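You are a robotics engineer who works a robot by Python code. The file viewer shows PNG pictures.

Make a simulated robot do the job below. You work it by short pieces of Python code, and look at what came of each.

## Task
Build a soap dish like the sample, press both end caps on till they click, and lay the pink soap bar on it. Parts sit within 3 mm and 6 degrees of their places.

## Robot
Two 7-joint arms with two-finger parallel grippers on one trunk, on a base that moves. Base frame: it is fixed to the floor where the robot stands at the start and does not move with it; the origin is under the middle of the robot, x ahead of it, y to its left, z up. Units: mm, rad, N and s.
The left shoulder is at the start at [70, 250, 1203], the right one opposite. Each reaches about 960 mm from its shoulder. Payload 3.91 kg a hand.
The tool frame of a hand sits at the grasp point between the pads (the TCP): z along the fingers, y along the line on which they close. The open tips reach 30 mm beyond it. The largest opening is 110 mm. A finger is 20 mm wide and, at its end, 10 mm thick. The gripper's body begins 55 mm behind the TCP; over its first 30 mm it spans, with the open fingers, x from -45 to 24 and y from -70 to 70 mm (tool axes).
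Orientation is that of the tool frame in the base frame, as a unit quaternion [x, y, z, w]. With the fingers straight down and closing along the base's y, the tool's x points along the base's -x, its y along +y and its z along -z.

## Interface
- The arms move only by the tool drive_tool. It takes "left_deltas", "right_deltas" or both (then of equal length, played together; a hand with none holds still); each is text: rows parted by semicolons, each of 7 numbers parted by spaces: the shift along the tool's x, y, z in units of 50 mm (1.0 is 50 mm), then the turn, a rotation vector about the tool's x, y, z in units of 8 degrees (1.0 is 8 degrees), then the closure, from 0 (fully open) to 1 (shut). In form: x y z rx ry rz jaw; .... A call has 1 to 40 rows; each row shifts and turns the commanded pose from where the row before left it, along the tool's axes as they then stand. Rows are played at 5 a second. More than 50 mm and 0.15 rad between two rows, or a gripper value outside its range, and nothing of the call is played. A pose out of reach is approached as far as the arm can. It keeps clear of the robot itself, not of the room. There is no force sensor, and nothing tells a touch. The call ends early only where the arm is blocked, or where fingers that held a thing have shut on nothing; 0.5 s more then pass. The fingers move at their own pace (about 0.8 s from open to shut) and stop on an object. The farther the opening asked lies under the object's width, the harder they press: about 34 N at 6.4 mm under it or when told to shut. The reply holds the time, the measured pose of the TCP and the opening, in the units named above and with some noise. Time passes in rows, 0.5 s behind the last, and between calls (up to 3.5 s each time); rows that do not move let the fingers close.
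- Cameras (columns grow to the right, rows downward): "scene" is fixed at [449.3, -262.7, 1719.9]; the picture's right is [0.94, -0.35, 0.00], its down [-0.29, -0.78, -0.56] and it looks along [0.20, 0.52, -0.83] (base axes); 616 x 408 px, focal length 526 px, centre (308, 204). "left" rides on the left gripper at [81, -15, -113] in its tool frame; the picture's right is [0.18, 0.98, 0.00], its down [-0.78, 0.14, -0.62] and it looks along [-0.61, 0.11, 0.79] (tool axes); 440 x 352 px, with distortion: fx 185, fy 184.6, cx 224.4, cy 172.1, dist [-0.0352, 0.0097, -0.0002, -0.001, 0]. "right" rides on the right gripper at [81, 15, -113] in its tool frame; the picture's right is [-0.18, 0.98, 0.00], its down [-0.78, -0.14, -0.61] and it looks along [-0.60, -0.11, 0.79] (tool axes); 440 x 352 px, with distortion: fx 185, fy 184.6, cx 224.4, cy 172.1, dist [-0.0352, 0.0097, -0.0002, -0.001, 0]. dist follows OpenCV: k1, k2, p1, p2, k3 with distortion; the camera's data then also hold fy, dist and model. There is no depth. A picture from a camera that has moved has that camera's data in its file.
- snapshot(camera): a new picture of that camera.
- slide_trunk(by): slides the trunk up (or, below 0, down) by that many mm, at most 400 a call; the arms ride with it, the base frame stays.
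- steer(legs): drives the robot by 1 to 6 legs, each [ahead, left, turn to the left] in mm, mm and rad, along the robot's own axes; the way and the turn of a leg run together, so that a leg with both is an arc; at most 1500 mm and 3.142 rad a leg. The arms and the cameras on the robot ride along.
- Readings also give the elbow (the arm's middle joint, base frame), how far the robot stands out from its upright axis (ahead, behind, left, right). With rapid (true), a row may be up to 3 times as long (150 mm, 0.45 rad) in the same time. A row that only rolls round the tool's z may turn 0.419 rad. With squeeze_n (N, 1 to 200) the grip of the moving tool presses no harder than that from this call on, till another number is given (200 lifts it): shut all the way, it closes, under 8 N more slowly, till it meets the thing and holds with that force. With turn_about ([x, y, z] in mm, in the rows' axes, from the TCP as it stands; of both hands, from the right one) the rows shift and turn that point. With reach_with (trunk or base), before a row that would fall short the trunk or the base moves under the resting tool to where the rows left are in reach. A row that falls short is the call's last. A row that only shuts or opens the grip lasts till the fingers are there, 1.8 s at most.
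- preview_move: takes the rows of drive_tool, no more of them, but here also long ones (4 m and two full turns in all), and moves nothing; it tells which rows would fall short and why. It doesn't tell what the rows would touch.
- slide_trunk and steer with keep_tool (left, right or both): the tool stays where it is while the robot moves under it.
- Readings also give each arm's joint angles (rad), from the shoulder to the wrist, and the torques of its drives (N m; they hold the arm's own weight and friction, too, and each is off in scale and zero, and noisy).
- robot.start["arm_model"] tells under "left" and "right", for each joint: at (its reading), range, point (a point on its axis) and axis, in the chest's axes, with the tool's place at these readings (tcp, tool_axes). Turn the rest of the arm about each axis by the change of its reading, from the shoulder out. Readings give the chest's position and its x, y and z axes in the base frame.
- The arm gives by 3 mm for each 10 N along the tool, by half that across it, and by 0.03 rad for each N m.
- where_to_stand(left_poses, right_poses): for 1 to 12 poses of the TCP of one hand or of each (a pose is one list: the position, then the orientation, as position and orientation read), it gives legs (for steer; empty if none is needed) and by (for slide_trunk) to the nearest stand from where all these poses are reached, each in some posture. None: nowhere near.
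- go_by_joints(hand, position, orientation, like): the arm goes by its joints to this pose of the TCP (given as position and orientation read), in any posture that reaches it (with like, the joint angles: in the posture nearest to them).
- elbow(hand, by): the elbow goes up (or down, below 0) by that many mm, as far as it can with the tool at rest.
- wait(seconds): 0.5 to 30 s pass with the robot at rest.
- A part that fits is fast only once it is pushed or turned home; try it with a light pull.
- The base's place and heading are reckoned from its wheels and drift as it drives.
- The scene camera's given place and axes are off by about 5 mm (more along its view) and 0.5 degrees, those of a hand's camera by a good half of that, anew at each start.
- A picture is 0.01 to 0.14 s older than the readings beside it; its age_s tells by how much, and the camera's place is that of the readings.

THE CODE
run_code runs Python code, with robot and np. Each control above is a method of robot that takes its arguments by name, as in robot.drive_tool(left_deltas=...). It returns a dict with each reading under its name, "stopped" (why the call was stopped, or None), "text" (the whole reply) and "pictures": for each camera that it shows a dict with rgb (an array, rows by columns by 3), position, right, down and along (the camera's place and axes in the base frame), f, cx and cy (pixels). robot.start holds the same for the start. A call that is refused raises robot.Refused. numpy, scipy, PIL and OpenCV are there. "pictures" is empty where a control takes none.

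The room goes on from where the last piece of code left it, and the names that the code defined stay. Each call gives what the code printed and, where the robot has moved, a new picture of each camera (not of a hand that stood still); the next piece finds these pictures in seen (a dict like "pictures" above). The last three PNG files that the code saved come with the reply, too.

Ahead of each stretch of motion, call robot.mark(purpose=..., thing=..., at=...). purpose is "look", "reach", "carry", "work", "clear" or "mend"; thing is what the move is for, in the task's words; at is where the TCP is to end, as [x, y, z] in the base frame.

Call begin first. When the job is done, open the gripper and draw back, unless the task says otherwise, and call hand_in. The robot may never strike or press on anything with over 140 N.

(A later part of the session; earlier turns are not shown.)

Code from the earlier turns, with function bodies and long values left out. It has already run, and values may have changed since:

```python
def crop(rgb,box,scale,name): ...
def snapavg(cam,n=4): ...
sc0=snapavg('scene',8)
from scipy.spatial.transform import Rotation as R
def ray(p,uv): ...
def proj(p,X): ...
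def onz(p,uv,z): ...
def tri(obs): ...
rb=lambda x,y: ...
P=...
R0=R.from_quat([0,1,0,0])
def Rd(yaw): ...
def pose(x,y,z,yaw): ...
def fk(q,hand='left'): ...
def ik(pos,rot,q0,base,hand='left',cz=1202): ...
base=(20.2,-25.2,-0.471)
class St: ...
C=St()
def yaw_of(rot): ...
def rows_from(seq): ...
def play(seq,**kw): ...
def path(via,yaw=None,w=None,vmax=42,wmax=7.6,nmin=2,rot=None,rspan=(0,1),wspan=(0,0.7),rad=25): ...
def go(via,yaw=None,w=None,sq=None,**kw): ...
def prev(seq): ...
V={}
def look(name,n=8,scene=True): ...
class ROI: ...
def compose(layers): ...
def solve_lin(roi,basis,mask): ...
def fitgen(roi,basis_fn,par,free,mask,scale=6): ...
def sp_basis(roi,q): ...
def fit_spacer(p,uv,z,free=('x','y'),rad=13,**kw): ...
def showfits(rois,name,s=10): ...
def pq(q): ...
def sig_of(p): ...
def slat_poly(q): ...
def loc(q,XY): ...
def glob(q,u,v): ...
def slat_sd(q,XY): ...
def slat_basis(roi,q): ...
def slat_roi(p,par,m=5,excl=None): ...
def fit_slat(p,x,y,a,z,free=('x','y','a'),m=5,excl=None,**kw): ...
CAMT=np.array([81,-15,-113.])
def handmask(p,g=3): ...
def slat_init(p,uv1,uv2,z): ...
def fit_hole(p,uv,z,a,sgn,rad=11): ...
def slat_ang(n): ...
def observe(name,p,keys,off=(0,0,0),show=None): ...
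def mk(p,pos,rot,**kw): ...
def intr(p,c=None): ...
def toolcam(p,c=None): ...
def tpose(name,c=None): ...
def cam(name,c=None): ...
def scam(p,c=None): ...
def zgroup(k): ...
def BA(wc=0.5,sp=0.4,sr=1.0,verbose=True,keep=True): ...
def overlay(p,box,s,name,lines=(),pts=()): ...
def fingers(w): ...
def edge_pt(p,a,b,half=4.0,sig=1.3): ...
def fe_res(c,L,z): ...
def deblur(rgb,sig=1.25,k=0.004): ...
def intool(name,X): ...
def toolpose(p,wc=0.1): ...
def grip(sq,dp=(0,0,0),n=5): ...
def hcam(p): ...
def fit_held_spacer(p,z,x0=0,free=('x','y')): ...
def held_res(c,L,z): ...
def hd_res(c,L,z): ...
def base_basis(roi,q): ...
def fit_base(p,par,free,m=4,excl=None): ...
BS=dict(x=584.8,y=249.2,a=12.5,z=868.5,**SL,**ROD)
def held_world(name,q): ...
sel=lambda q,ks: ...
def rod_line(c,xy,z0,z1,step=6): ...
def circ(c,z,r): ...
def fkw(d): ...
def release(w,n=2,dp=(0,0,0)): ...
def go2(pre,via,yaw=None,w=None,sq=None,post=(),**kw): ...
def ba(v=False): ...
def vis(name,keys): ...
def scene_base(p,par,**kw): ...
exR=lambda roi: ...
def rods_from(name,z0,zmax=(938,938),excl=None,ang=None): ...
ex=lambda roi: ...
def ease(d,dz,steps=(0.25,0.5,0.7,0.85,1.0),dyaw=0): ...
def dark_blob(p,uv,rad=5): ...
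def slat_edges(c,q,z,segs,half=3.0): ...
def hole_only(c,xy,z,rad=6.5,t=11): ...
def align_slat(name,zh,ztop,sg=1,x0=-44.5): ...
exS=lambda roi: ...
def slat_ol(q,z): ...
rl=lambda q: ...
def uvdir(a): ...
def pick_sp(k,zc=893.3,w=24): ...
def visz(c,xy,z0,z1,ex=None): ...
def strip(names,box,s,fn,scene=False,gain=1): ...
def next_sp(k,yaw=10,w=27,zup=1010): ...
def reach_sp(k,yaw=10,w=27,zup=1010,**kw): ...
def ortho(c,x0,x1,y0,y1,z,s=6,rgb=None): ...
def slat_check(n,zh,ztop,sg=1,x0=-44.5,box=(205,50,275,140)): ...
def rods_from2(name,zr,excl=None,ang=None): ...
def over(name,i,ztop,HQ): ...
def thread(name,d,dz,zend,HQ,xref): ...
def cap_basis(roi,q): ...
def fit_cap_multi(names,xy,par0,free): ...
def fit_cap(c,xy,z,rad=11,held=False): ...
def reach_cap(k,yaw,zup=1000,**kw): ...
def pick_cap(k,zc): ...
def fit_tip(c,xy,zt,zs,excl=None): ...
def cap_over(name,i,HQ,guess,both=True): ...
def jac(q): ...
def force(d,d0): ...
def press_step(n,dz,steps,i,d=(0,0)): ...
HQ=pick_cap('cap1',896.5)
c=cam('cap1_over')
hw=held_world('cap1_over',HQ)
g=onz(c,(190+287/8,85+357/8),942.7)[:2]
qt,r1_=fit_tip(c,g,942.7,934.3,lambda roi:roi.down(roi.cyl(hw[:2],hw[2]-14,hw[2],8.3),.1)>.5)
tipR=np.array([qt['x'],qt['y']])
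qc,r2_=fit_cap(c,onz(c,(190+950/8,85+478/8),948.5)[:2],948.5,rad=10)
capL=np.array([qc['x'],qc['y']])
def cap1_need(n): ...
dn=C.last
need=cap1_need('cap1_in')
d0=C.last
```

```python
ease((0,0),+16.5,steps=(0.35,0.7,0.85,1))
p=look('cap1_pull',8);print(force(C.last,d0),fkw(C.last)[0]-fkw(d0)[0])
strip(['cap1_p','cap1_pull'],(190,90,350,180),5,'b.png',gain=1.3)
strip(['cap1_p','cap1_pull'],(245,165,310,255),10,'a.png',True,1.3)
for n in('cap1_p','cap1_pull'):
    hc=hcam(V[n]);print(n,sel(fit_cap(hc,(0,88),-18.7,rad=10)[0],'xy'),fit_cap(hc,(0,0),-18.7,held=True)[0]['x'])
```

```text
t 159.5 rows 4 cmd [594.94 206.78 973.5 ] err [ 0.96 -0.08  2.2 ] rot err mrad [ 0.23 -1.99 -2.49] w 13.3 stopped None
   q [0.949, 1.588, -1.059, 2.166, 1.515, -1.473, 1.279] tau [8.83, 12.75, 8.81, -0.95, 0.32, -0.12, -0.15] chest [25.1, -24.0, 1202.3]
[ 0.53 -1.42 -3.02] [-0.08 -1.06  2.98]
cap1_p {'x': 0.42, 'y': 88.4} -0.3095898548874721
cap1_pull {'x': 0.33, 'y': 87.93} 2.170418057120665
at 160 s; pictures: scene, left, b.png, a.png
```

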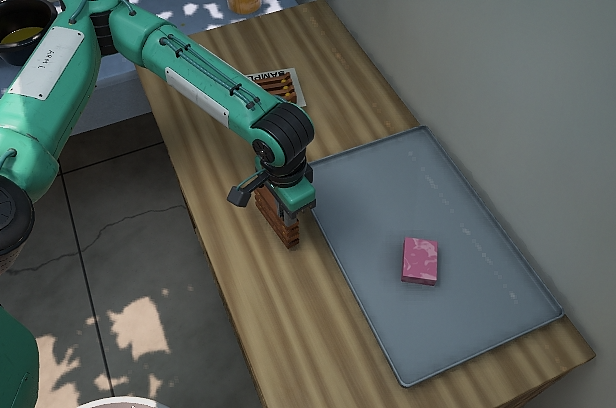

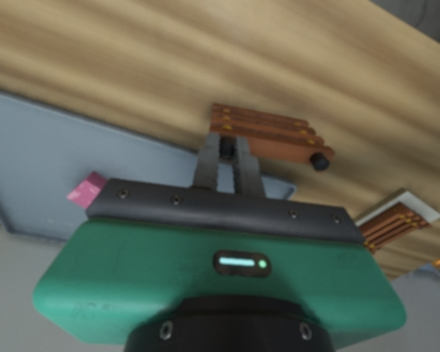

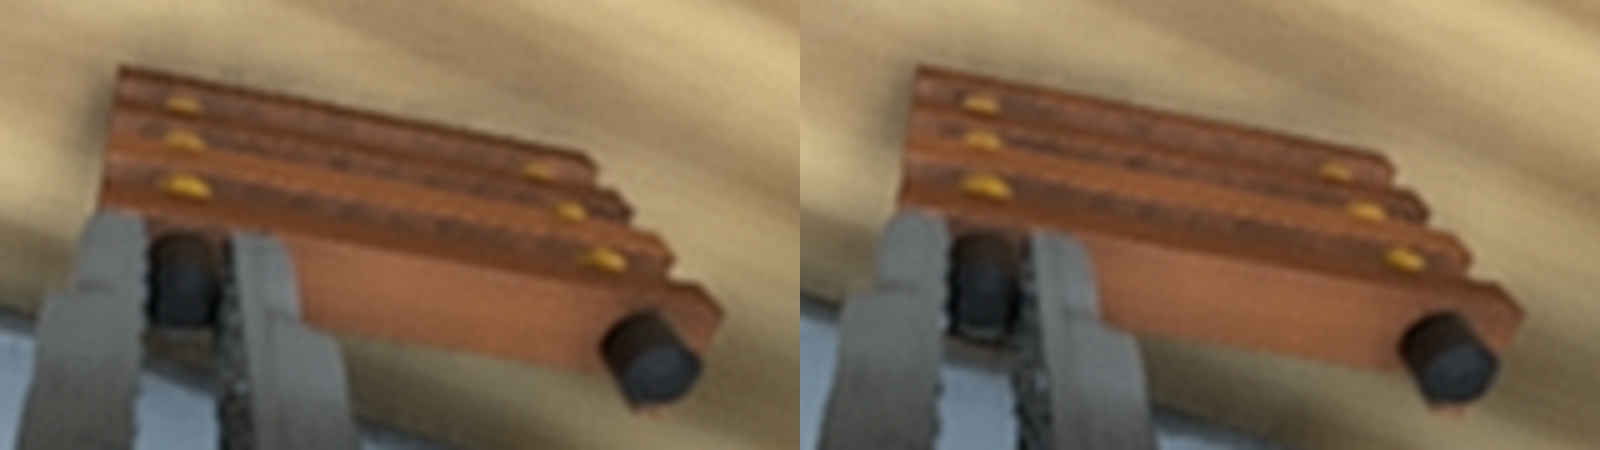

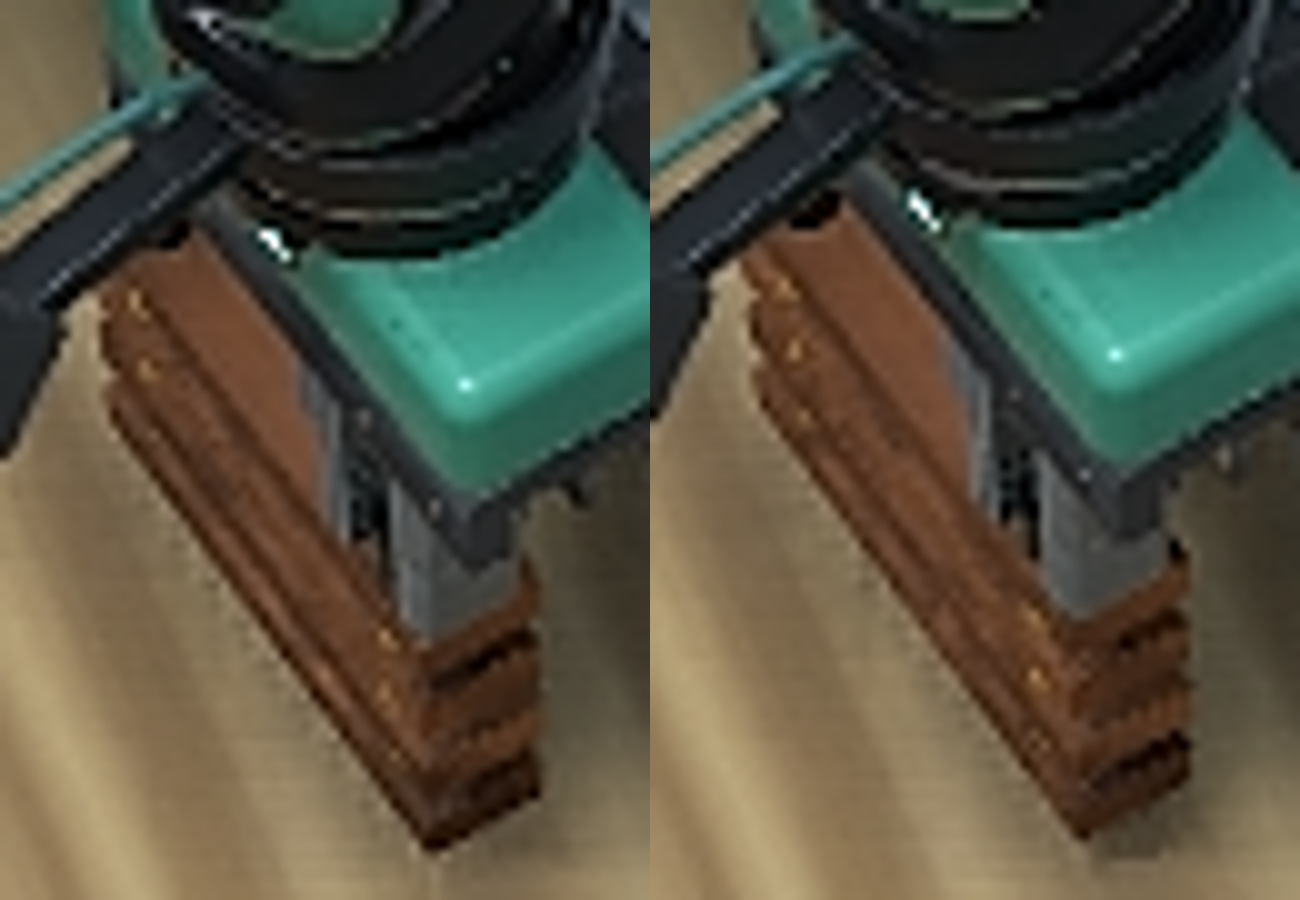

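```python
# table height and front edge
c=cam('cap1_p');t,rt=tpose('cap1_p');Qd=dict(BS,a=13);ctr=t[:2]+44.1*uvdir(13)[1];Qd.update(x=ctr[0],y=ctr[1])
overlay(dict(c,rgb=deblur(c['rgb'],1,.01)*1.3),(195,90,345,180),8,'b.png',[slat_ol(Qd,z)[-2:] for z in(856.7,868.7,922.7)]+[slat_ol(Qd,934.7)])
for n,uvs in[('B_in',[(109.5,20),(108,100),(108,170)]),('A_rel',[(412,3),(340,100),(285,172)])]:
    c=cam(n)
    for uv in uvs:
        X=onz(c,uv,856.7);u=proj(c,[X+[0.6,-10,0],X+[-0.6,10,0]]);pt,con,e,off=edge_pt(c,u[0],u[1],6);print(n,onz(c,pt,856.7),round(con),round(off,1))
print([onz(scam(sc0),P[k][0],856.7) for k in('edge1','edge2','edge3')])
PIV=np.array([9.0,0,110.8])
def tip_pose(th,yaw,pw):
    rot=R.from_euler('z',yaw,degrees=True)*R.from_euler('y',-th,degrees=True)*R0
    return np.array(pw)-rot.apply(PIV),rot
pw0=C.p+C.r.apply(PIV);print('pivot now',pw0)
pw1=np.array([598,pw0[1],861.5])
def tip_seq(t0,t1,n):
    out=[]
    for s in np.linspace(0,1,n+1)[1:]:
        s=0.5*s+0.5*(3*s*s-2*s**3);th=t0+(t1-t0)*s;u=th/88
        out.append((*tip_pose(th,13-9*u,pw0+(pw1-pw0)*u),0))
    return out
sq=tip_seq(0,88,18);prev(sq);print(sq[-1][0],sq[-1][1].as_matrix().T)
qq=np.array(C.last['left_joint angles']);Rb=R.from_euler('z',base[2])
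for pp,rr,_ in sq[1::2]:
    qq,e=ik(pp,rr,qq,base);_,_,el,wr_=fk(qq);print(pp,qq,round(e,1),'elbow',Rb.apply(el)+[25,-25,1202],'wrist',Rb.apply(wr_)+[25,-25,1202],'cam',pp+rr.apply(CAMT),'body',pp+rr.apply([24,0,-55]))
```

```text
B_in [443.32 287.35 856.7 ] 70 -3.7
B_in [448.44 209.   856.7 ] 195 -0.7
B_in [454.76  98.8  856.7 ] 67 0.5
A_rel [475.63  93.19 856.7 ] 36 3.0
A_rel [474.62 181.69 856.7 ] 37 3.4
A_rel [478.39 291.9  856.7 ] 33 5.5
[array([424.  , 642.92, 856.7 ]), array([440.23, 350.33, 856.7 ]), array([449.92, 178.13, 856.7 ])]
pivot now [586.17 204.75 862.7 ]
left hand would fall short: row 7, 8, 9, 10, 11, 12, 13, 14, 15, 16, 17, 18 (row 7: joint 4 at its end (1 is at the shoulder); short by 10.0 mm and 0.105 rad; another posture of the arm reaches the last pose; with reach_with the robot looks for a place from which the rows are in reach)
[487.85 197.05 874.36] [[-0.03 -0.   -1.  ]
 [-0.07  1.    0.  ]
 [ 1.    0.07 -0.03]]
[583.71 204.02 973.73] [ 0.93  1.61 -1.08  2.24  1.39 -1.42  1.35] 0.0 elbow [ 384.51  520.53 1209.67] wrist [ 563.81  199.76 1162.55] cam [ 495.98  169.47 1077.  ] body [ 554.42  197.61 1025.71]
[568.03 200.67 971.73] [ 0.91  1.65 -1.11  2.37  1.2  -1.37  1.46] 0.0 elbow [ 373.89  525.72 1218.07] wrist [ 519.59  190.98 1154.98] cam [ 465.15  164.56 1059.29] body [ 531.09  193.2  1018.43]
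[549.72 197.47 965.82] [ 0.87  1.67 -1.17  2.51  0.9  -1.35  1.63] 0.0 elbow [ 367.53  528.54 1223.24] wrist [ 468.37  182.76 1136.51] cam [ 431.97  160.75 1031.72] body [ 504.73  189.26 1004.68]
[531.07 195.09 955.14] [ 0.97  1.63 -1.39  2.51  0.65 -1.36  1.72] 32.4 elbow [ 378.44  523.73 1207.25] wrist [ 455.31  176.47 1103.51] cam [401.8  159.13 994.54] body [479.01 186.72 983.79]
[514.43 193.9  940.  ] [ 0.99  1.52 -1.72  2.51  0.08 -1.48  1.96] 52.8 elbow [ 405.75  507.59 1178.54] wrist [ 413.79  168.1  1030.39] cam [379.15 160.04 950.35] body [457.38 186.   956.87]
[501.6  193.89 921.94] [ 0.84  1.41 -1.92  2.51 -0.48 -1.72  2.14] 36.6 elbow [ 424.44  490.9  1143.6 ] wrist [346.56 173.25 969.54] cam [366.45 163.   903.65] body [442.18 186.95 926.65]
[493.34 194.75 903.31] [ 0.76  1.37 -1.98  2.51 -0.69 -1.85  2.15] 6.3 elbow [ 428.83  484.04 1126.12] wrist [314.82 177.5  952.06] cam [363.42 167.01 859.64] body [433.97 188.96 896.78]
[489.2  195.96 886.67] [ 0.71  1.29 -2.02  2.43 -0.86 -1.96  2.17] 0.0 elbow [ 436.54  471.23 1101.82] wrist [302.66 180.98 914.48] cam [367.21 170.98 823.04] body [431.48 191.27 870.96]
[487.85 197.05 874.36] [ 0.6   1.25 -1.96  2.34 -0.99 -2.01  2.17] 0.0 elbow [ 433.43  465.87 1080.68] wrist [299.23 184.08 881.06] cam [373.42 174.01 797.35] body [432.18 193.16 852.3 ]
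at 160 s; pictures: scene, b.png
```

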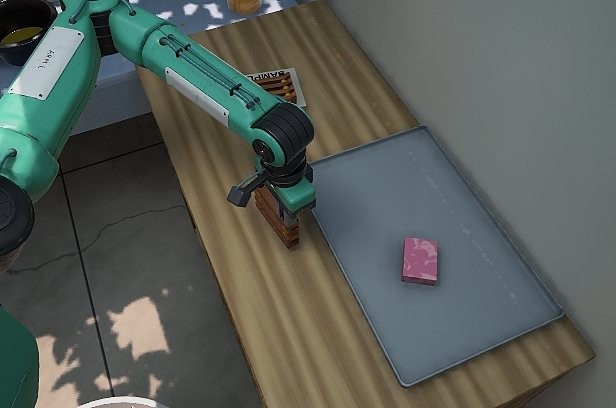

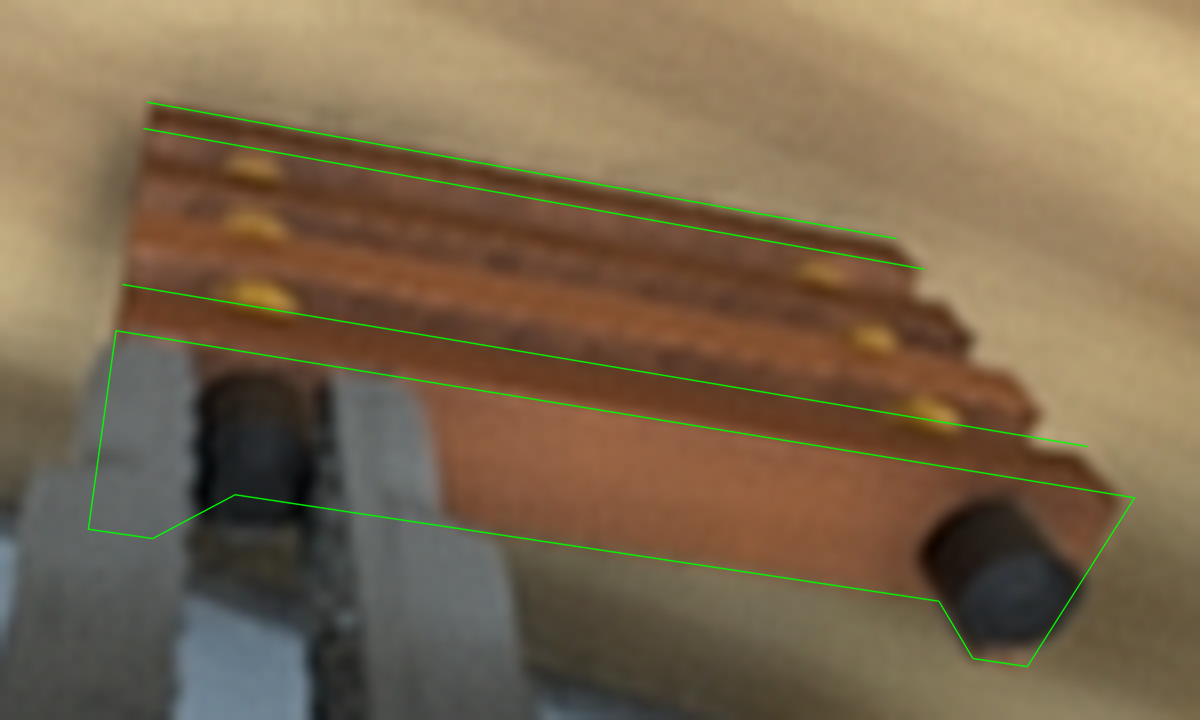

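```python
PIV=np.array([9.0,0,108.0]);pw0=C.p+C.r.apply(PIV)
def edge_x(y): return 448.4-(y-209)*0.061
def tip_seq(y1,n=22,t1=88,lift=10):
    out=[];pw1=np.array([edge_x(y1)+147,y1,864.0])
    for s in np.linspace(0,1,n+1)[1:]:
        sm=lambda x:(lambda x:3*x*x-2*x**3)(np.clip(x,0,1))
        u=0.5*s+0.5*sm(s);v=sm(s/0.55)
        pw=pw0+(pw1-pw0)*v;pw[2]=pw0[2]+(pw1[2]-pw0[2])*s+lift*np.sin(np.pi*s)**.8 if s<1 else pw1[2]
        out.append((*tip_pose(t1*u,13-9.3*u,pw),0))
    return out
for y1 in(-10,30,60,350,390):
    sq=tip_seq(y1);print('y',y1);prev(sq)
    qq=np.array(C.last['left_joint angles'])
    for j,(pp,rr,_) in enumerate(sq):
        qq,e=ik(pp,rr,qq,base);_,_,el,wr_=fk(qq)
        if j in(8,12,16,21): print('  ',qq,round(e,1),'elbow',Rb.apply(el)+[25,-25,1202],'wrist',Rb.apply(wr_)+[25,-25,1202])
```

```text
y -10
left hand would fall short: row 17, 18, 19, 20, 21, 22 (row 17: joint 3, 6 at its end (1 is at the shoulder); short by 8.0 mm and 0.07 rad; another posture of the arm reaches the last pose; with reach_with the robot looks for a place from which the rows are in reach)
   [ 1.01  0.98 -1.23  2.41  0.7  -1.92  1.86] 0.0 elbow [ 526.95  358.76 1082.9 ] wrist [ 448.56   -0.7  1126.49]
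   [ 1.44  0.72 -1.98  2.42  0.45 -2.01  2.3 ] 0.0 elbow [ 585.2   250.12 1154.6 ] wrist [ 375.94  -39.64 1057.07]
   [ 1.71  0.22 -2.57  2.35  0.64 -2.01  2.95] 13.4 elbow [ 579.99   59.44 1243.69] wrist [336.99 -42.85 983.39]
   [ 1.63  0.2  -2.57  2.24  0.6  -2.01  2.93] 69.8 elbow [ 579.5    50.62 1211.47] wrist [344.84 -59.09 946.59]
y 30
left hand would fall short: row 16, 17, 18, 19, 20, 21, 22 (row 16: joint 3, 4, 6 at its end (1 is at the shoulder); short by 7.0 mm and 0.052 rad; another posture of the arm reaches the last pose; with reach_with the robot looks for a place from which the rows are in reach)
   [ 0.97  1.09 -1.2   2.47  0.7  -1.86  1.83] 0.0 elbow [ 506.18  397.11 1095.56] wrist [ 446.52   32.77 1126.49]
   [ 1.34  0.87 -1.92  2.5   0.33 -2.01  2.2 ] 0.1 elbow [ 565.17  307.77 1134.99] wrist [ 373.53    0.41 1057.08]
   [ 1.69  0.42 -2.57  2.43  0.47 -2.01  2.83] 26.2 elbow [ 594.62  134.8  1230.55] wrist [345.23  -2.78 993.61]
   [ 0.45  0.81 -1.52  2.24 -0.99 -2.    1.71] 0.0 elbow [434.88 355.06 941.69] wrist [310.23  11.07 883.41]
y 60
left hand would fall short: row 10, 11, 12, 13, 14, 15, 16, 17, 18, 19, 20, 21, 22 (row 10: joint 4 at its end (1 is at the shoulder); short by 13.0 mm and 0.07 rad; another posture of the arm reaches the last pose; with reach_with the robot looks for a place from which the rows are in reach)
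   [ 0.94  1.18 -1.18  2.5   0.7  -1.81  1.81] 0.0 elbow [ 487.65  425.48 1109.1 ] wrist [ 444.98   57.87 1126.48]
   [ 1.2   0.97 -1.8   2.51  0.23 -2.01  2.09] 10.1 elbow [ 541.58  347.96 1110.52] wrist [ 377.56   21.   1051.68]
   [ 1.62  0.66 -2.57  2.49  0.17 -2.01  2.63] 31.0 elbow [ 591.95  229.72 1202.39] wrist [348.91  44.48 992.91]
   [ 0.44  0.89 -1.55  2.27 -0.99 -2.    1.77] 0.0 elbow [434.03 380.76 961.44] wrist [308.4   41.07 883.42]
y 350
left hand would fall short: row 10, 11, 12, 13, 14, 15, 16, 17, 18, 19, 20, 21, 22 (row 10: joint 4 at its end (1 is at the shoulder); short by 15.0 mm and 0.087 rad; another posture of the arm reaches the last pose; with reach_with the robot looks for a place from which the rows are in reach)
   [ 0.95  2.09 -1.48  2.51  0.68 -0.91  1.51] 0.0 elbow [ 228.17  551.93 1308.8 ] wrist [ 430.17  300.5  1126.48]
   [ 1.32  2.22 -2.11  2.51 -0.17 -0.81  1.78] 12.3 elbow [ 147.7   561.77 1249.74] wrist [ 359.41  332.07 1050.55]
   [ 1.48  2.18 -2.57  2.45 -0.92 -1.04  2.14] 0.1 elbow [ 151.8   565.03 1205.33] wrist [307.86 324.02 971.19]
   [ 1.03  1.59 -2.57  2.24 -1.11 -1.82  2.54] 0.0 elbow [ 372.18  526.56 1187.46] wrist [290.71 331.05 883.48]
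y 390
every row is in reach
   [ 1.    2.17 -1.55  2.46  0.71 -0.81  1.41] 0.0 elbow [ 195.52  551.13 1316.21] wrist [ 428.12  333.97 1126.47]
   [ 1.41  2.36 -2.12  2.49 -0.05 -0.7   1.59] 0.0 elbow [  88.55  551.4  1234.86] wrist [ 351.49  360.34 1057.03]
   [ 1.72  2.57 -2.49  2.38 -0.84 -0.59  1.89] 0.0 elbow [  12.14  516.72 1138.23] wrist [305.4  363.97 971.12]
   [ 1.74  2.57 -2.57  2.23 -1.47 -0.58  2.44] 36.1 elbow [  12.89  515.25 1128.83] wrist [298.08 398.52 923.15]
at 160 s; pictures: scene
```

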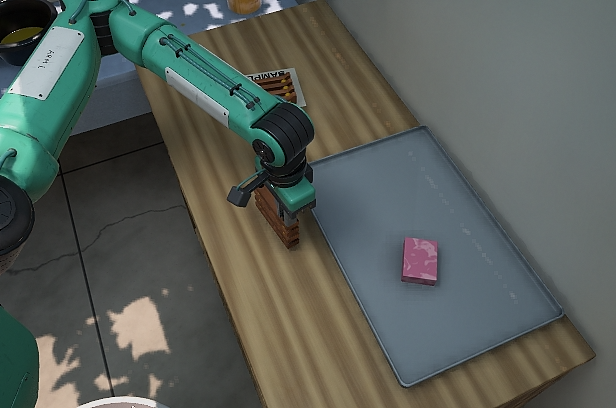

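```python
for up,y1 in((130,215),(180,215),(180,260),(240,230)):
    sq=tip_seq(y1,18,lift=3);print('up',up,'y',y1)
    qq=np.array(C.last['left_joint angles'])
    for u in np.linspace(0,up,6)[1:]: qq,e=ik(C.p,C.r,qq,base,cz=1202+u)
    for j,(pp,rr,_) in enumerate(sq):
        qq,e=ik(pp,rr,qq,base,cz=1202+up);_,_,el,wr_=fk(qq)
        if j in(0,5,8,11,14,17): print('  ',qq,round(e,1),'elbow',Rb.apply(el)+[25,-25,1202+up],'wrist',Rb.apply(wr_)+[25,-25,1202+up])
```

```text
up 130 y 215
   [ 0.77  1.49 -1.23  2.09  1.23 -1.19  1.35] 0.0 elbow [ 411.91  503.19 1302.  ] wrist [ 581.59  204.04 1164.24]
   [ 0.65  1.53 -1.33  2.34  0.54 -1.18  1.79] 0.0 elbow [ 399.4   511.41 1308.55] wrist [ 471.87  189.9  1139.32]
   [ 0.5   1.46 -1.46  2.4  -0.06 -1.36  2.06] 0.0 elbow [ 405.2   504.31 1277.66] wrist [ 397.25  185.91 1088.41]
   [ 0.36  1.31 -1.57  2.31 -0.55 -1.6   2.21] 0.0 elbow [ 407.65  487.79 1219.26] wrist [ 338.79  186.18 1015.41]
   [ 0.28  1.18 -1.64  2.13 -0.87 -1.78  2.27] 0.0 elbow [ 401.84  468.2  1166.98] wrist [307.99 190.99 939.79]
   [ 0.24  1.08 -1.66  1.96 -1.04 -1.88  2.32] 0.0 elbow [ 395.85  451.57 1133.64] wrist [298.94 196.06 883.46]
up 180 y 215
   [ 0.71  1.43 -1.28  2.02  1.15 -1.11  1.37] 0.0 elbow [ 421.93  493.89 1330.85] wrist [ 581.59  204.04 1164.24]
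   [ 0.57  1.46 -1.37  2.25  0.43 -1.13  1.84] 0.0 elbow [ 410.5   501.4  1330.27] wrist [ 471.87  189.9  1139.32]
   [ 0.42  1.37 -1.46  2.29 -0.14 -1.33  2.11] 0.0 elbow [ 410.65  493.63 1294.3 ] wrist [ 397.25  185.91 1088.41]
   [ 0.3   1.23 -1.56  2.17 -0.59 -1.57  2.25] 0.0 elbow [ 404.9   476.07 1236.44] wrist [ 338.79  186.18 1015.41]
   [ 0.23  1.09 -1.61  1.98 -0.88 -1.74  2.33] 0.0 elbow [ 393.85  454.42 1185.75] wrist [307.99 190.99 939.79]
   [ 0.2   0.99 -1.63  1.8  -1.03 -1.85  2.39] 0.0 elbow [ 384.76  435.47 1152.87] wrist [298.94 196.06 883.46]
up 180 y 260
   [ 0.71  1.44 -1.28  2.02  1.15 -1.11  1.37] 0.0 elbow [ 421.33  494.43 1331.65] wrist [ 581.51  205.32 1164.24]
   [ 0.56  1.53 -1.39  2.25  0.41 -1.04  1.85] 0.0 elbow [ 397.29  512.32 1354.25] wrist [ 470.07  219.45 1139.32]
   [ 0.4   1.48 -1.51  2.28 -0.2  -1.22  2.19] 0.0 elbow [ 397.46  509.56 1331.35] wrist [ 394.57  229.86 1088.41]
   [ 0.27  1.32 -1.6   2.16 -0.64 -1.51  2.35] 0.0 elbow [ 398.6   493.6  1269.36] wrist [ 336.05  231.17 1015.42]
   [ 0.2   1.17 -1.64  1.96 -0.9  -1.72  2.43] 0.0 elbow [ 390.62  472.67 1211.74] wrist [305.25 235.99 939.8 ]
   [ 0.17  1.06 -1.65  1.79 -1.04 -1.84  2.48] 0.0 elbow [ 382.15  454.04 1174.18] wrist [296.2  241.05 883.47]
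up 240 y 230
   [ 0.64  1.35 -1.32  1.91  1.07 -1.02  1.38] 0.0 elbow [ 432.14  480.36 1361.26] wrist [ 581.57  204.47 1164.24]
   [ 0.48  1.38 -1.38  2.12  0.31 -1.05  1.9 ] 0.0 elbow [ 415.22  492.07 1359.93] wrist [ 471.28  199.75 1139.32]
   [ 0.33  1.3  -1.46  2.13 -0.23 -1.26  2.18] 0.0 elbow [ 407.31  486.16 1324.16] wrist [ 396.36  200.56 1088.41]
   [ 0.21  1.15 -1.53  2.   -0.65 -1.5   2.33] 0.0 elbow [ 393.94  467.63 1266.66] wrist [ 337.88  201.17 1015.42]
   [ 0.15  1.01 -1.57  1.78 -0.91 -1.68  2.43] 0.0 elbow [ 377.38  442.93 1215.8 ] wrist [307.08 205.99 939.8 ]
   [ 0.13  0.9  -1.58  1.58 -1.04 -1.79  2.5 ] 0.0 elbow [ 364.51  420.22 1181.95] wrist [298.03 211.05 883.47]
at 160 s; pictures: none, as the robot has not moved
```

```python
r2=snapavg('right',4);crop(np.clip(r2['rgb']*1.3,0,255),(0,0,440,352),3,'a.png')
for uv in[(167,66),(130,35),(100,0),(90,150),(30,200)]: print(onz(r2,uv,0))
print(C.last['right_elbow'],C.last['right_position'],C.last['stands out'],C.last['right_joint torques'])
```

```text
[ 280.09 -654.58    0.  ]
[  51.46 -701.26    0.  ]
[-128.79 -698.96    0.  ]
[  301.41 -1582.87     0.  ]
[  228.22 -2631.07     0.  ]
[170.6, -608.7, 1300.9] [417.7, -330.3, 1134.3] [538.0, 290.0, 724.0, 518.0] [20.29, -1.11, 6.9, -2.89, -0.14, -0.01, 0.1]
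at 160 s; pictures: a.png
```

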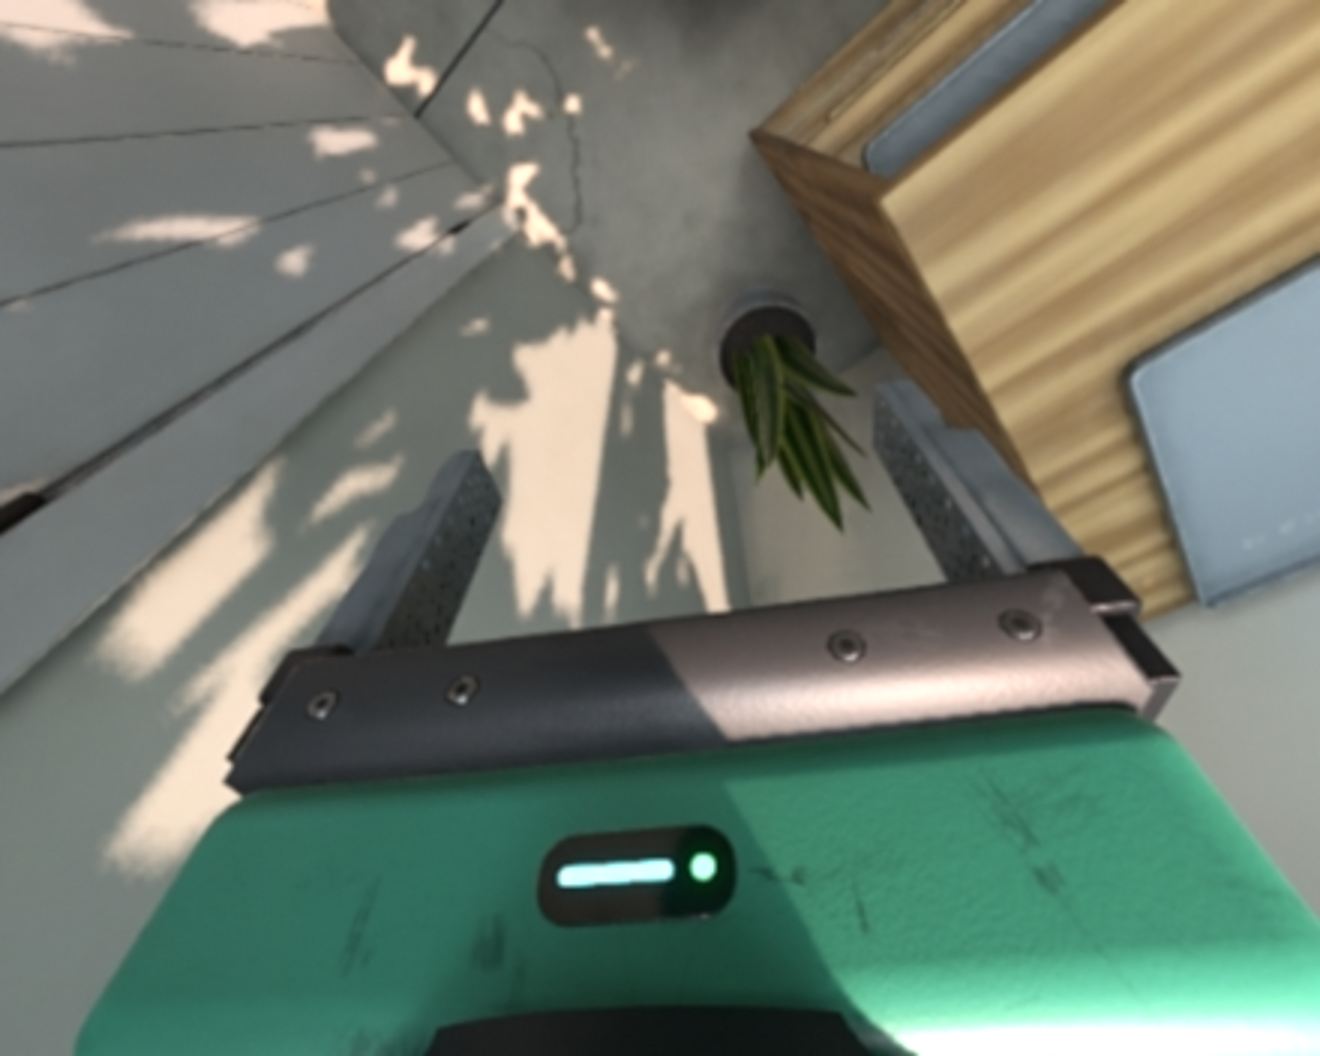

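```python
robot.mark(purpose="carry",thing="soap dish",at=[488,208,872])
res=robot.slide_trunk(by=165,keep_tool='left');print(res['text']);C.last=res
print(np.array(res['left_position'])-C.p,(R.from_quat(res['left_orientation'])*C.r.inv()).as_rotvec()*1000)
p=look('trunk',6)
for y1 in(215,260): prev(tip_seq(y1,18,lift=3))
strip(['cap1_pull','trunk'],(190,90,350,180),5,'b.png',gain=1.3)
```

```text
time_s: 162.6
left_position: [595.8, 206.1, 974.6]
left_orientation: [-0.112, 0.994, 0.0, 0.001]
left_gripper_width: 13.3
left_joint angles: [0.764, 1.454, -1.29, 2.021, 1.243, -1.147, 1.323]
left_joint torques: [9.32, 16.13, 8.05, 1.83, 0.2, -0.08, 0.01]
left_elbow: [419.2, 496.9, 1322.8]
right_position: [418.4, -328.9, 1298.6]
right_orientation: [0.234, 0.972, -0.001, -0.001]
right_gripper_width: 110.2
right_joint angles: [1.866, 0.579, -1.583, 1.958, -1.286, 1.616, -1.758]
right_joint torques: [21.19, -1.38, 7.22, -2.75, 0.04, 0.11, 0.09]
right_elbow: [171.9, -610.8, 1469.7]
trunk travel left (down, up): [-803.0, 137.0]
robot x, y, heading: [20.2, -25.3, -0.471]
stands out: [539.0, 290.0, 720.0, 517.0]
chest position: [26.8, -24.4, 1366.7]
chest axes: [[0.8905, -0.4549, -0.0032], [0.4549, 0.8905, -0.0013], [0.0034, -0.0003, 1.0]]
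[ 0.86 -0.68  1.1 ] [ 0.23 -1.99 -2.49]
every row is in reach
every row is in reach
at 163 s; pictures: scene, right, b.png
```

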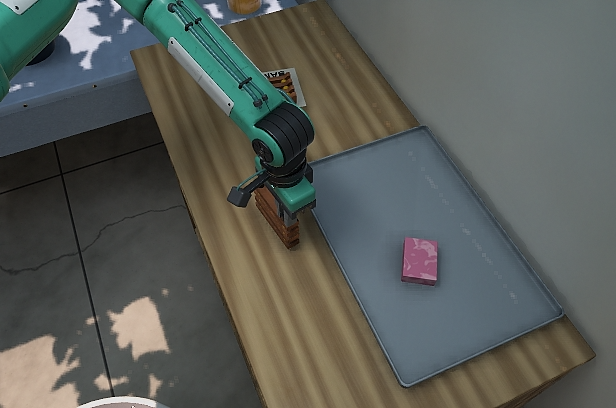

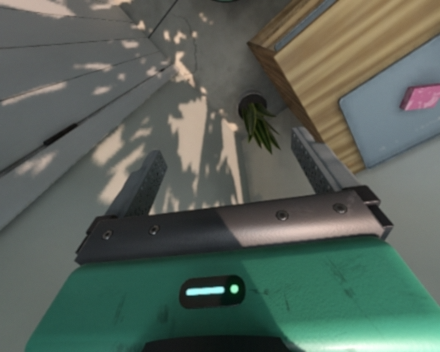

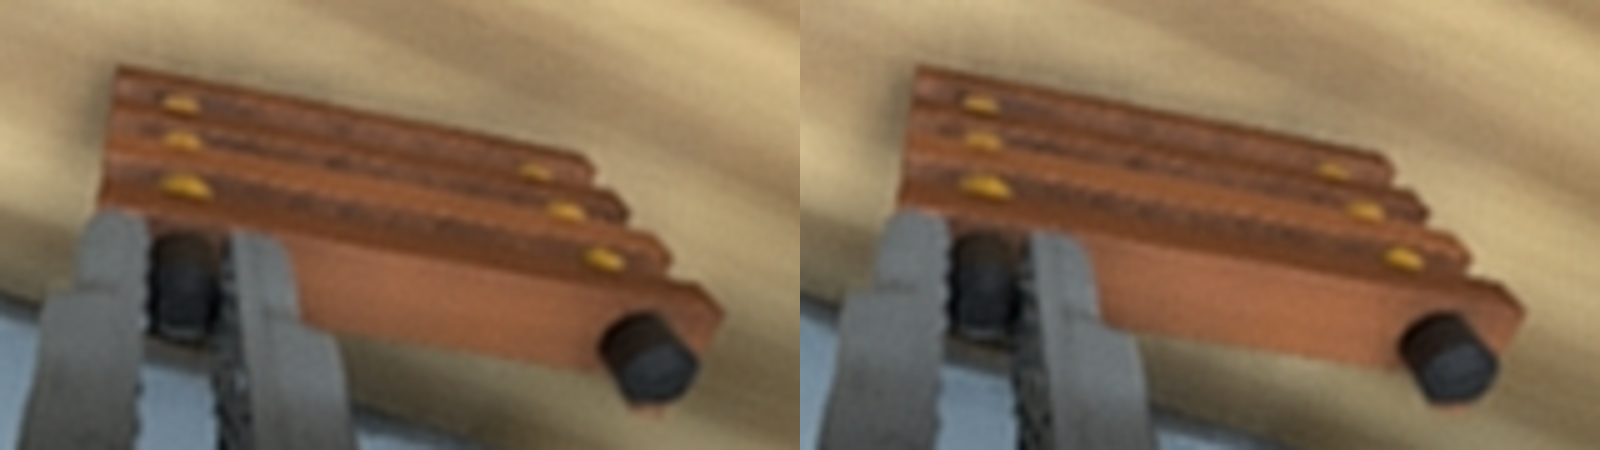

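```python
def tip_at(th,lift=0,y1=215):
    u=th/88;pw1=np.array([edge_x(y1)+146,y1,864.0]);pw=pw0+(pw1-pw0)*u;pw[2]+=lift
    return (*tip_pose(th,13-9.3*u,pw),0)
ths=[2,6,12,18,24,30,36,42,47,51,53]
play([tip_at(t,2*np.sin(np.pi*t/88)) for t in ths])
p=look('tip1',6);print(C.last['left_elbow'])
strip(['trunk','tip1'],(190,90,350,180),5,'b.png',gain=1.3)
```

```text
t 165.3 rows 11 cmd [510.74 200.51 938.68] err [-0.84 -0.11  2.42] rot err mrad [ 0.24 -1.36  0.61] w 13.3 stopped None
   q [0.382, 1.321, -1.539, 2.306, -0.377, -1.494, 2.185] tau [5.2, 16.08, 3.69, 5.63, -0.73, -0.65, -0.17] chest [26.3, -24.5, 1366.7]
[408.3, 487.5, 1259.0]
at 165 s; pictures: scene, left, b.png
```

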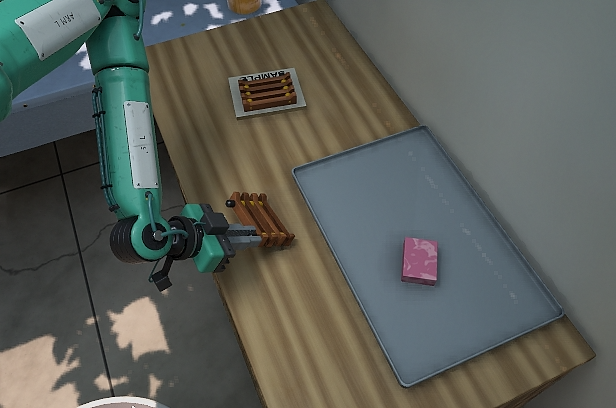

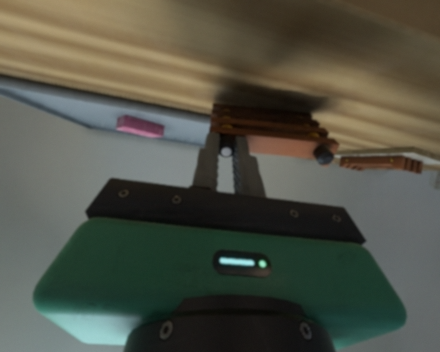

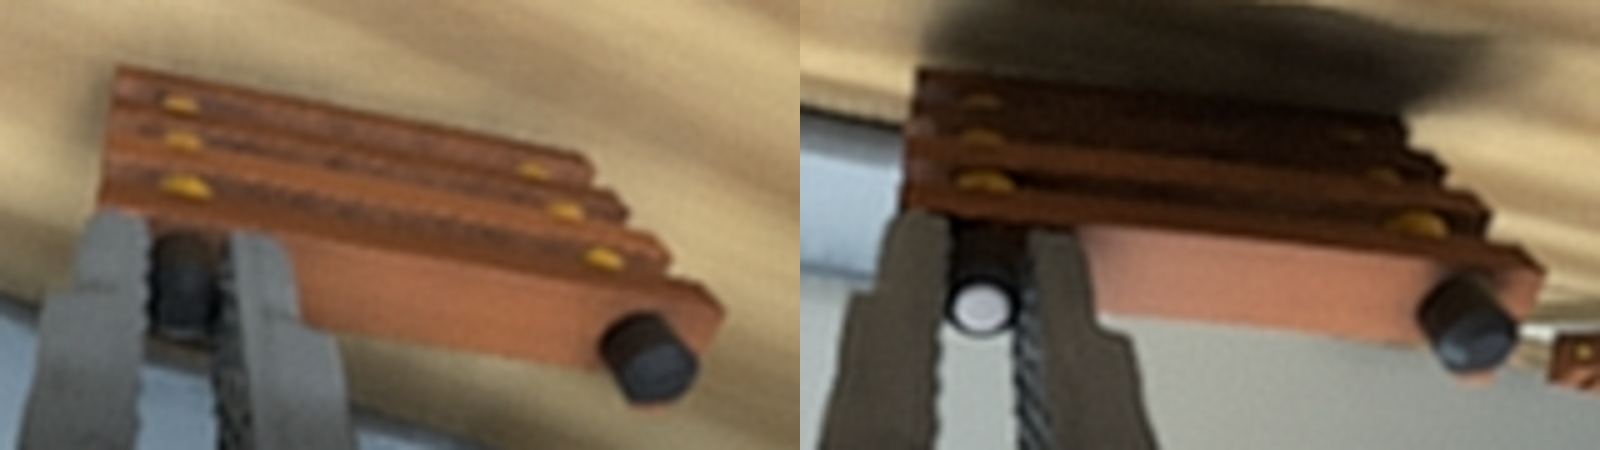

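```python
play([tip_at(t,1.9-3.4*(t-53)/35) for t in[55,60,66,72,78,83,86.5,88]])
p=look('tip2',6);print(C.last['left_elbow']);d0=C.last
crop(p['scene']['rgb'],(190,170,320,290),9,'a.png')
```

```text
t 167.3 rows 8 cmd [486.64 208.06 875.26] err [0.46 0.94 2.04] rot err mrad [-1.85  3.25 -2.29] w 13.3 stopped None
   q [0.199, 1.025, -1.634, 1.857, -1.047, -1.864, 2.365] tau [4.6, 15.05, 1.39, 4.84, -0.54, -0.74, -0.04] chest [26.2, -24.2, 1367.5]
[387.4, 441.9, 1149.6]
at 167 s; pictures: scene, left, a.png
```

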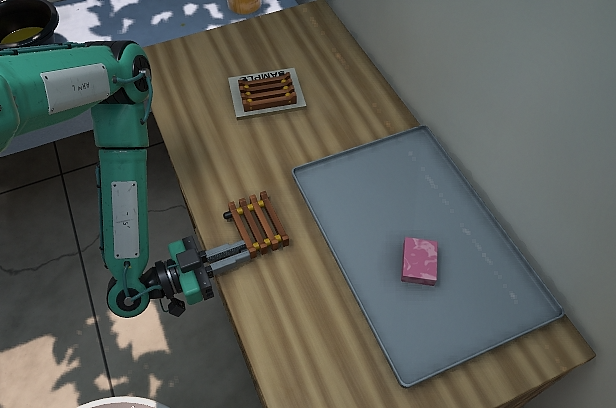

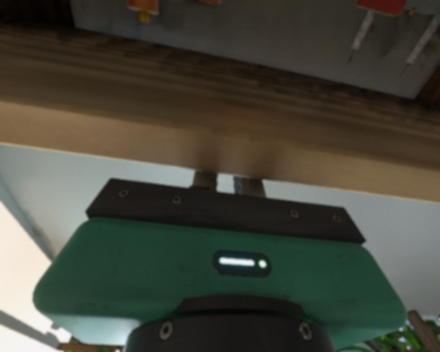

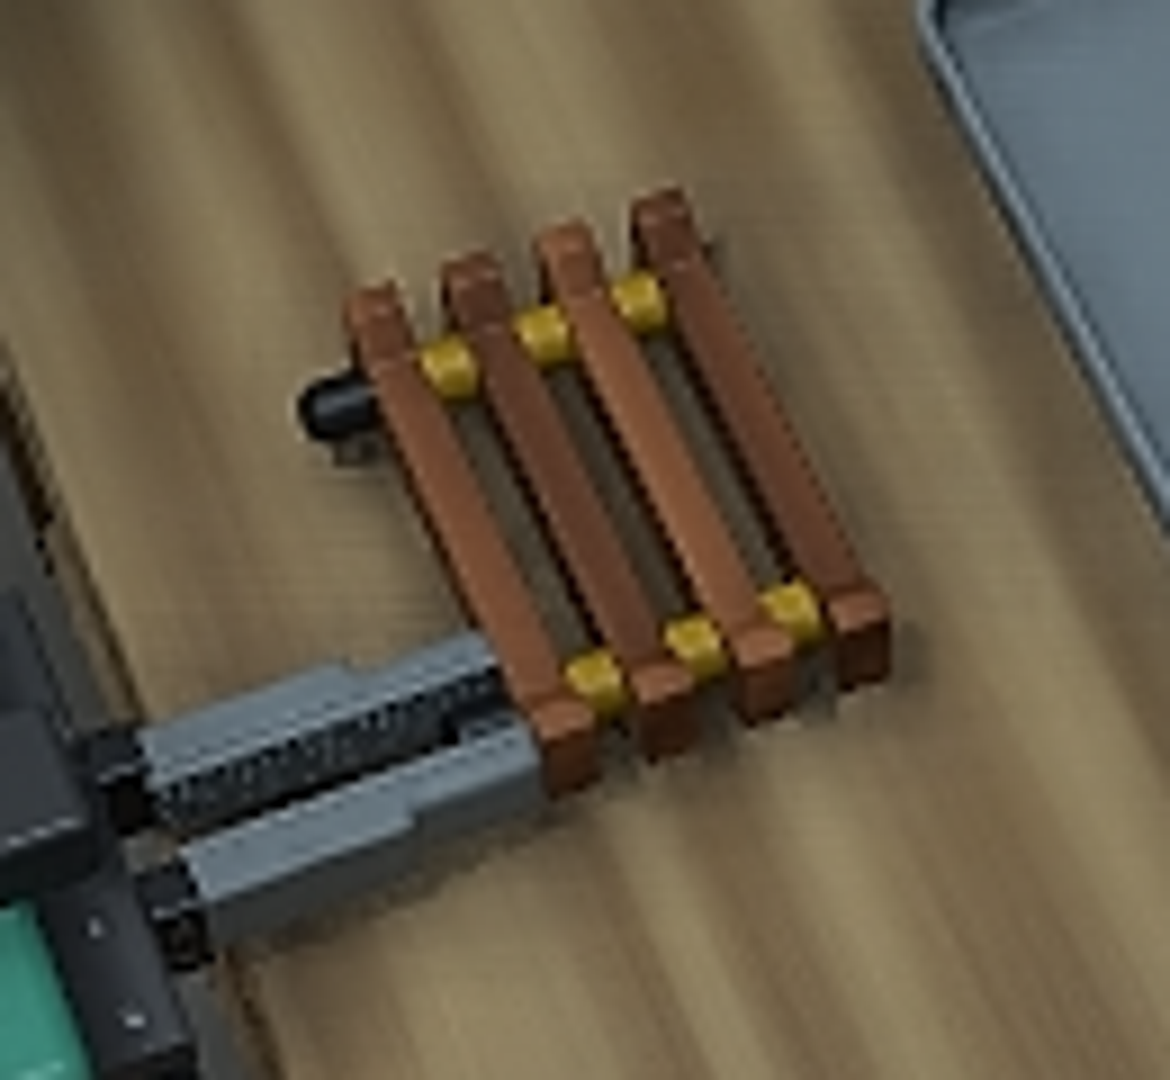

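```python
c=cam('tip2');zs_=[]
for uv in[(60,152),(150,163),(290,181),(400,195)]:
    pt,con,e,off=edge_pt(c,(uv[0]-8,uv[1]-1),(uv[0]+8,uv[1]+1),5);o,v=ray(c,pt);s=(448.4+209*0.061-o[0]-0.061*o[1])/(v[0]+0.061*v[1]);zs_.append((o+s*v)[2]);print(o+s*v,round(con),round(off,1))
t,rt=tpose('tip2');low=(t+rt.apply([10,0,30]))[2];print('finger low edge',low)
dz=-np.clip(low-max(np.median(zs_),858.5)-1.5,2,6);print(dz)
p0=C.p.copy();r0_=C.r
play([(p0+[0,0,dz*s],r0_*R.from_euler('y',-0.8*s,degrees=True),0) for s in(0.4,0.75,1)])
p=look('tip3',6);print(force(C.last,d0),fkw(C.last)[0]-fkw(d0)[0])
strip(['tip2','tip3'],(195,180,300,285),7,'a.png',True,1.2)
```

```text
[453.78 120.72 858.37] 104 -1.8
[451.18 163.36 858.25] 145 -0.2
[446.67 237.36 858.13] 135 1.5
[442.39 307.56 857.2 ] 92 1.8
finger low edge 865.9697327014235
-5.969732701423482
t 168.2 rows 3 cmd [486.64 208.06 869.29] err [0.86 0.54 1.11] rot err mrad [ 0.92 -8.18 -2.32] w 13.3 stopped None
   q [0.11, 1.009, -1.522, 1.827, -1.103, -1.833, 2.346] tau [2.16, 13.4, 1.8, 4.55, -0.19, -0.19, -0.1] chest [25.8, -24.3, 1367.0]
[0.9  1.33 3.89] [ 0.39 -0.09 -4.23]
at 168 s; pictures: scene, left, a.png
```

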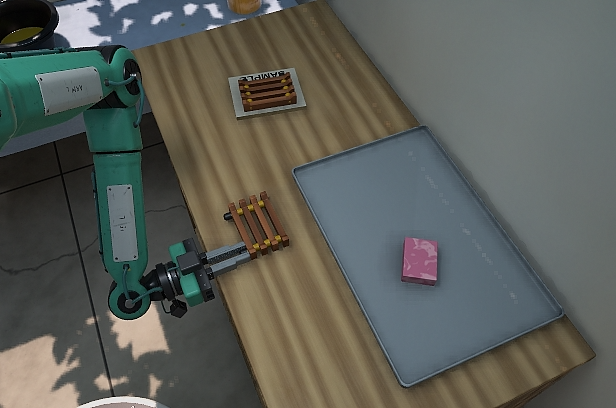

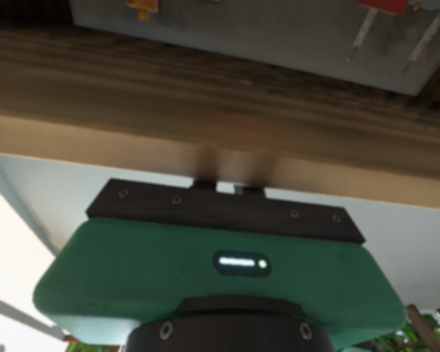

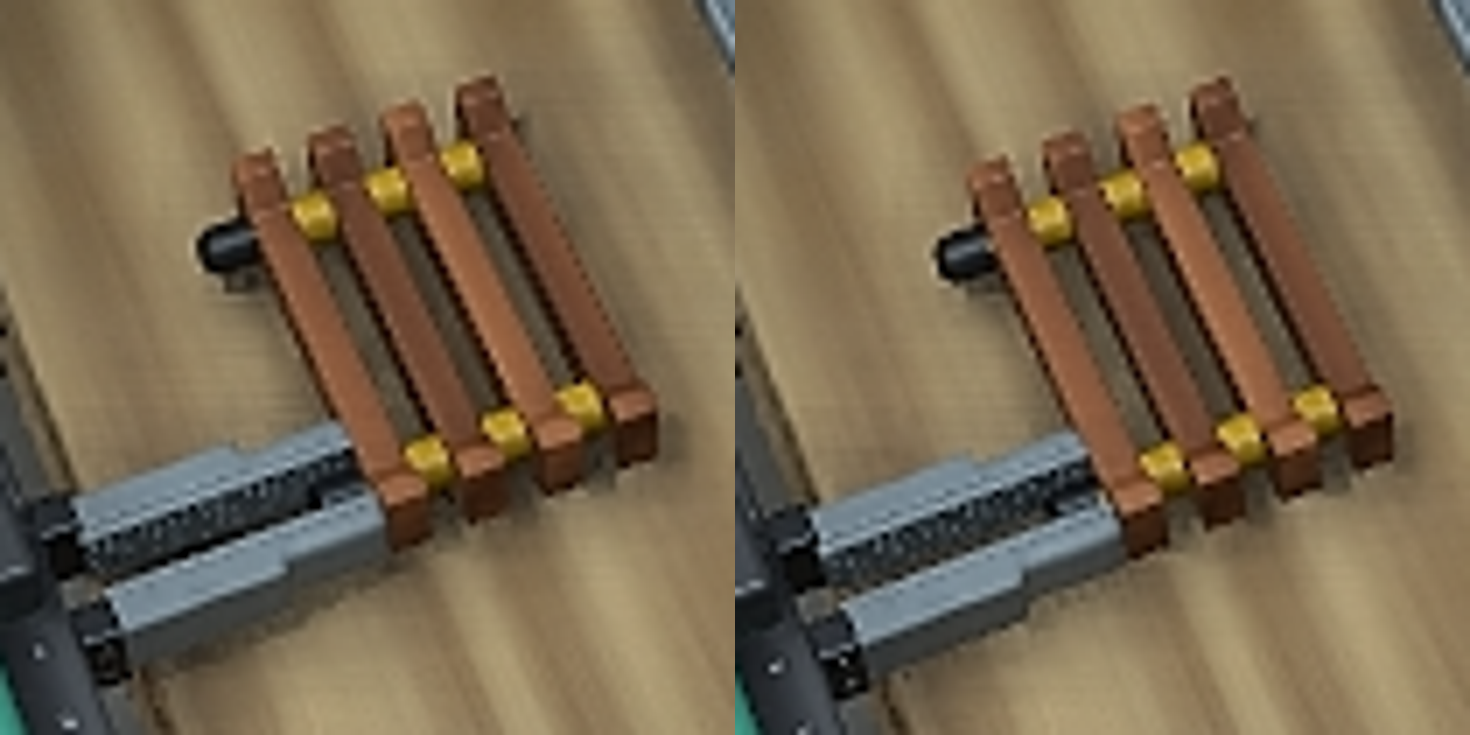

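```python
robot.mark(purpose="clear",thing="soap dish",at=[465,207,900])
play(release(26,1))
p=look('tip_rel',6);strip(['tip3','tip_rel'],(195,180,300,285),7,'a.png',True,1.2)
c3=cam('s3_above');crop(deblur(c3['rgb'],1,.01),(235,35,375,150),8,'b.png')
cs=cam('sc');cor=[]
for k,uv in[('soap1',(365,80)),('soap2',(322,143)),('soap3',(248,123)),('soap4',(272.5,45))]:
    X,e=tri([(cs,P[k][0]),(c3,uv)]);cor.append(X);print(k,X,e)
print(tri([(cs,P['soap2'][0]),(cam('s4_above'),(100+788/3,313/3)),(cam('cap2_above'),(104,90.5)),(c3,(322,143))]))
print(tri([(cs,P['soap3'][0]),(cam('s4_above'),(100+637/3,45/3)),(cam('s1_above'),(365/3,524/3)),(c3,(248,123))]))
```

```text
t 168.8 rows 1 cmd [486.64 208.06 869.29] err [0.66 0.34 0.61] rot err mrad [ 4.81  3.27 -0.96] w 26.4 stopped None
   q [0.11, 1.009, -1.522, 1.831, -1.096, -1.829, 2.342] tau [3.22, 14.84, 1.55, 4.69, -0.21, -0.25, -0.03] chest [26.0, -24.3, 1367.0]
soap1 [797.66 123.89 884.68] [array([-0.3,  0.4]), array([0.6, 1.1])]
soap2 [854.71  99.02 874.25] [array([0.2, 0.4]), array([ 0.9, -0.1])]
soap3 [811.53  26.72 881.87] [array([ 0.1, -0.1]), array([-0. , -0.2])]
soap4 [755.98  52.66 890.09] [array([0.2, 0.1]), array([ 0.4, -0.4])]
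(array([848.18,  94.72, 885.13]), [array([-0.6,  0.4]), array([-1.5,  0.2]), array([-0.7,  0.2]), array([1.6, 0.5])])
(array([809.69,  26.01, 885.53]), [array([-0.2, -0.3]), array([-0.4,  0.7]), array([0. , 0.2]), array([-0.8, -0.3])])
at 169 s; pictures: scene, left, a.png, b.png
```

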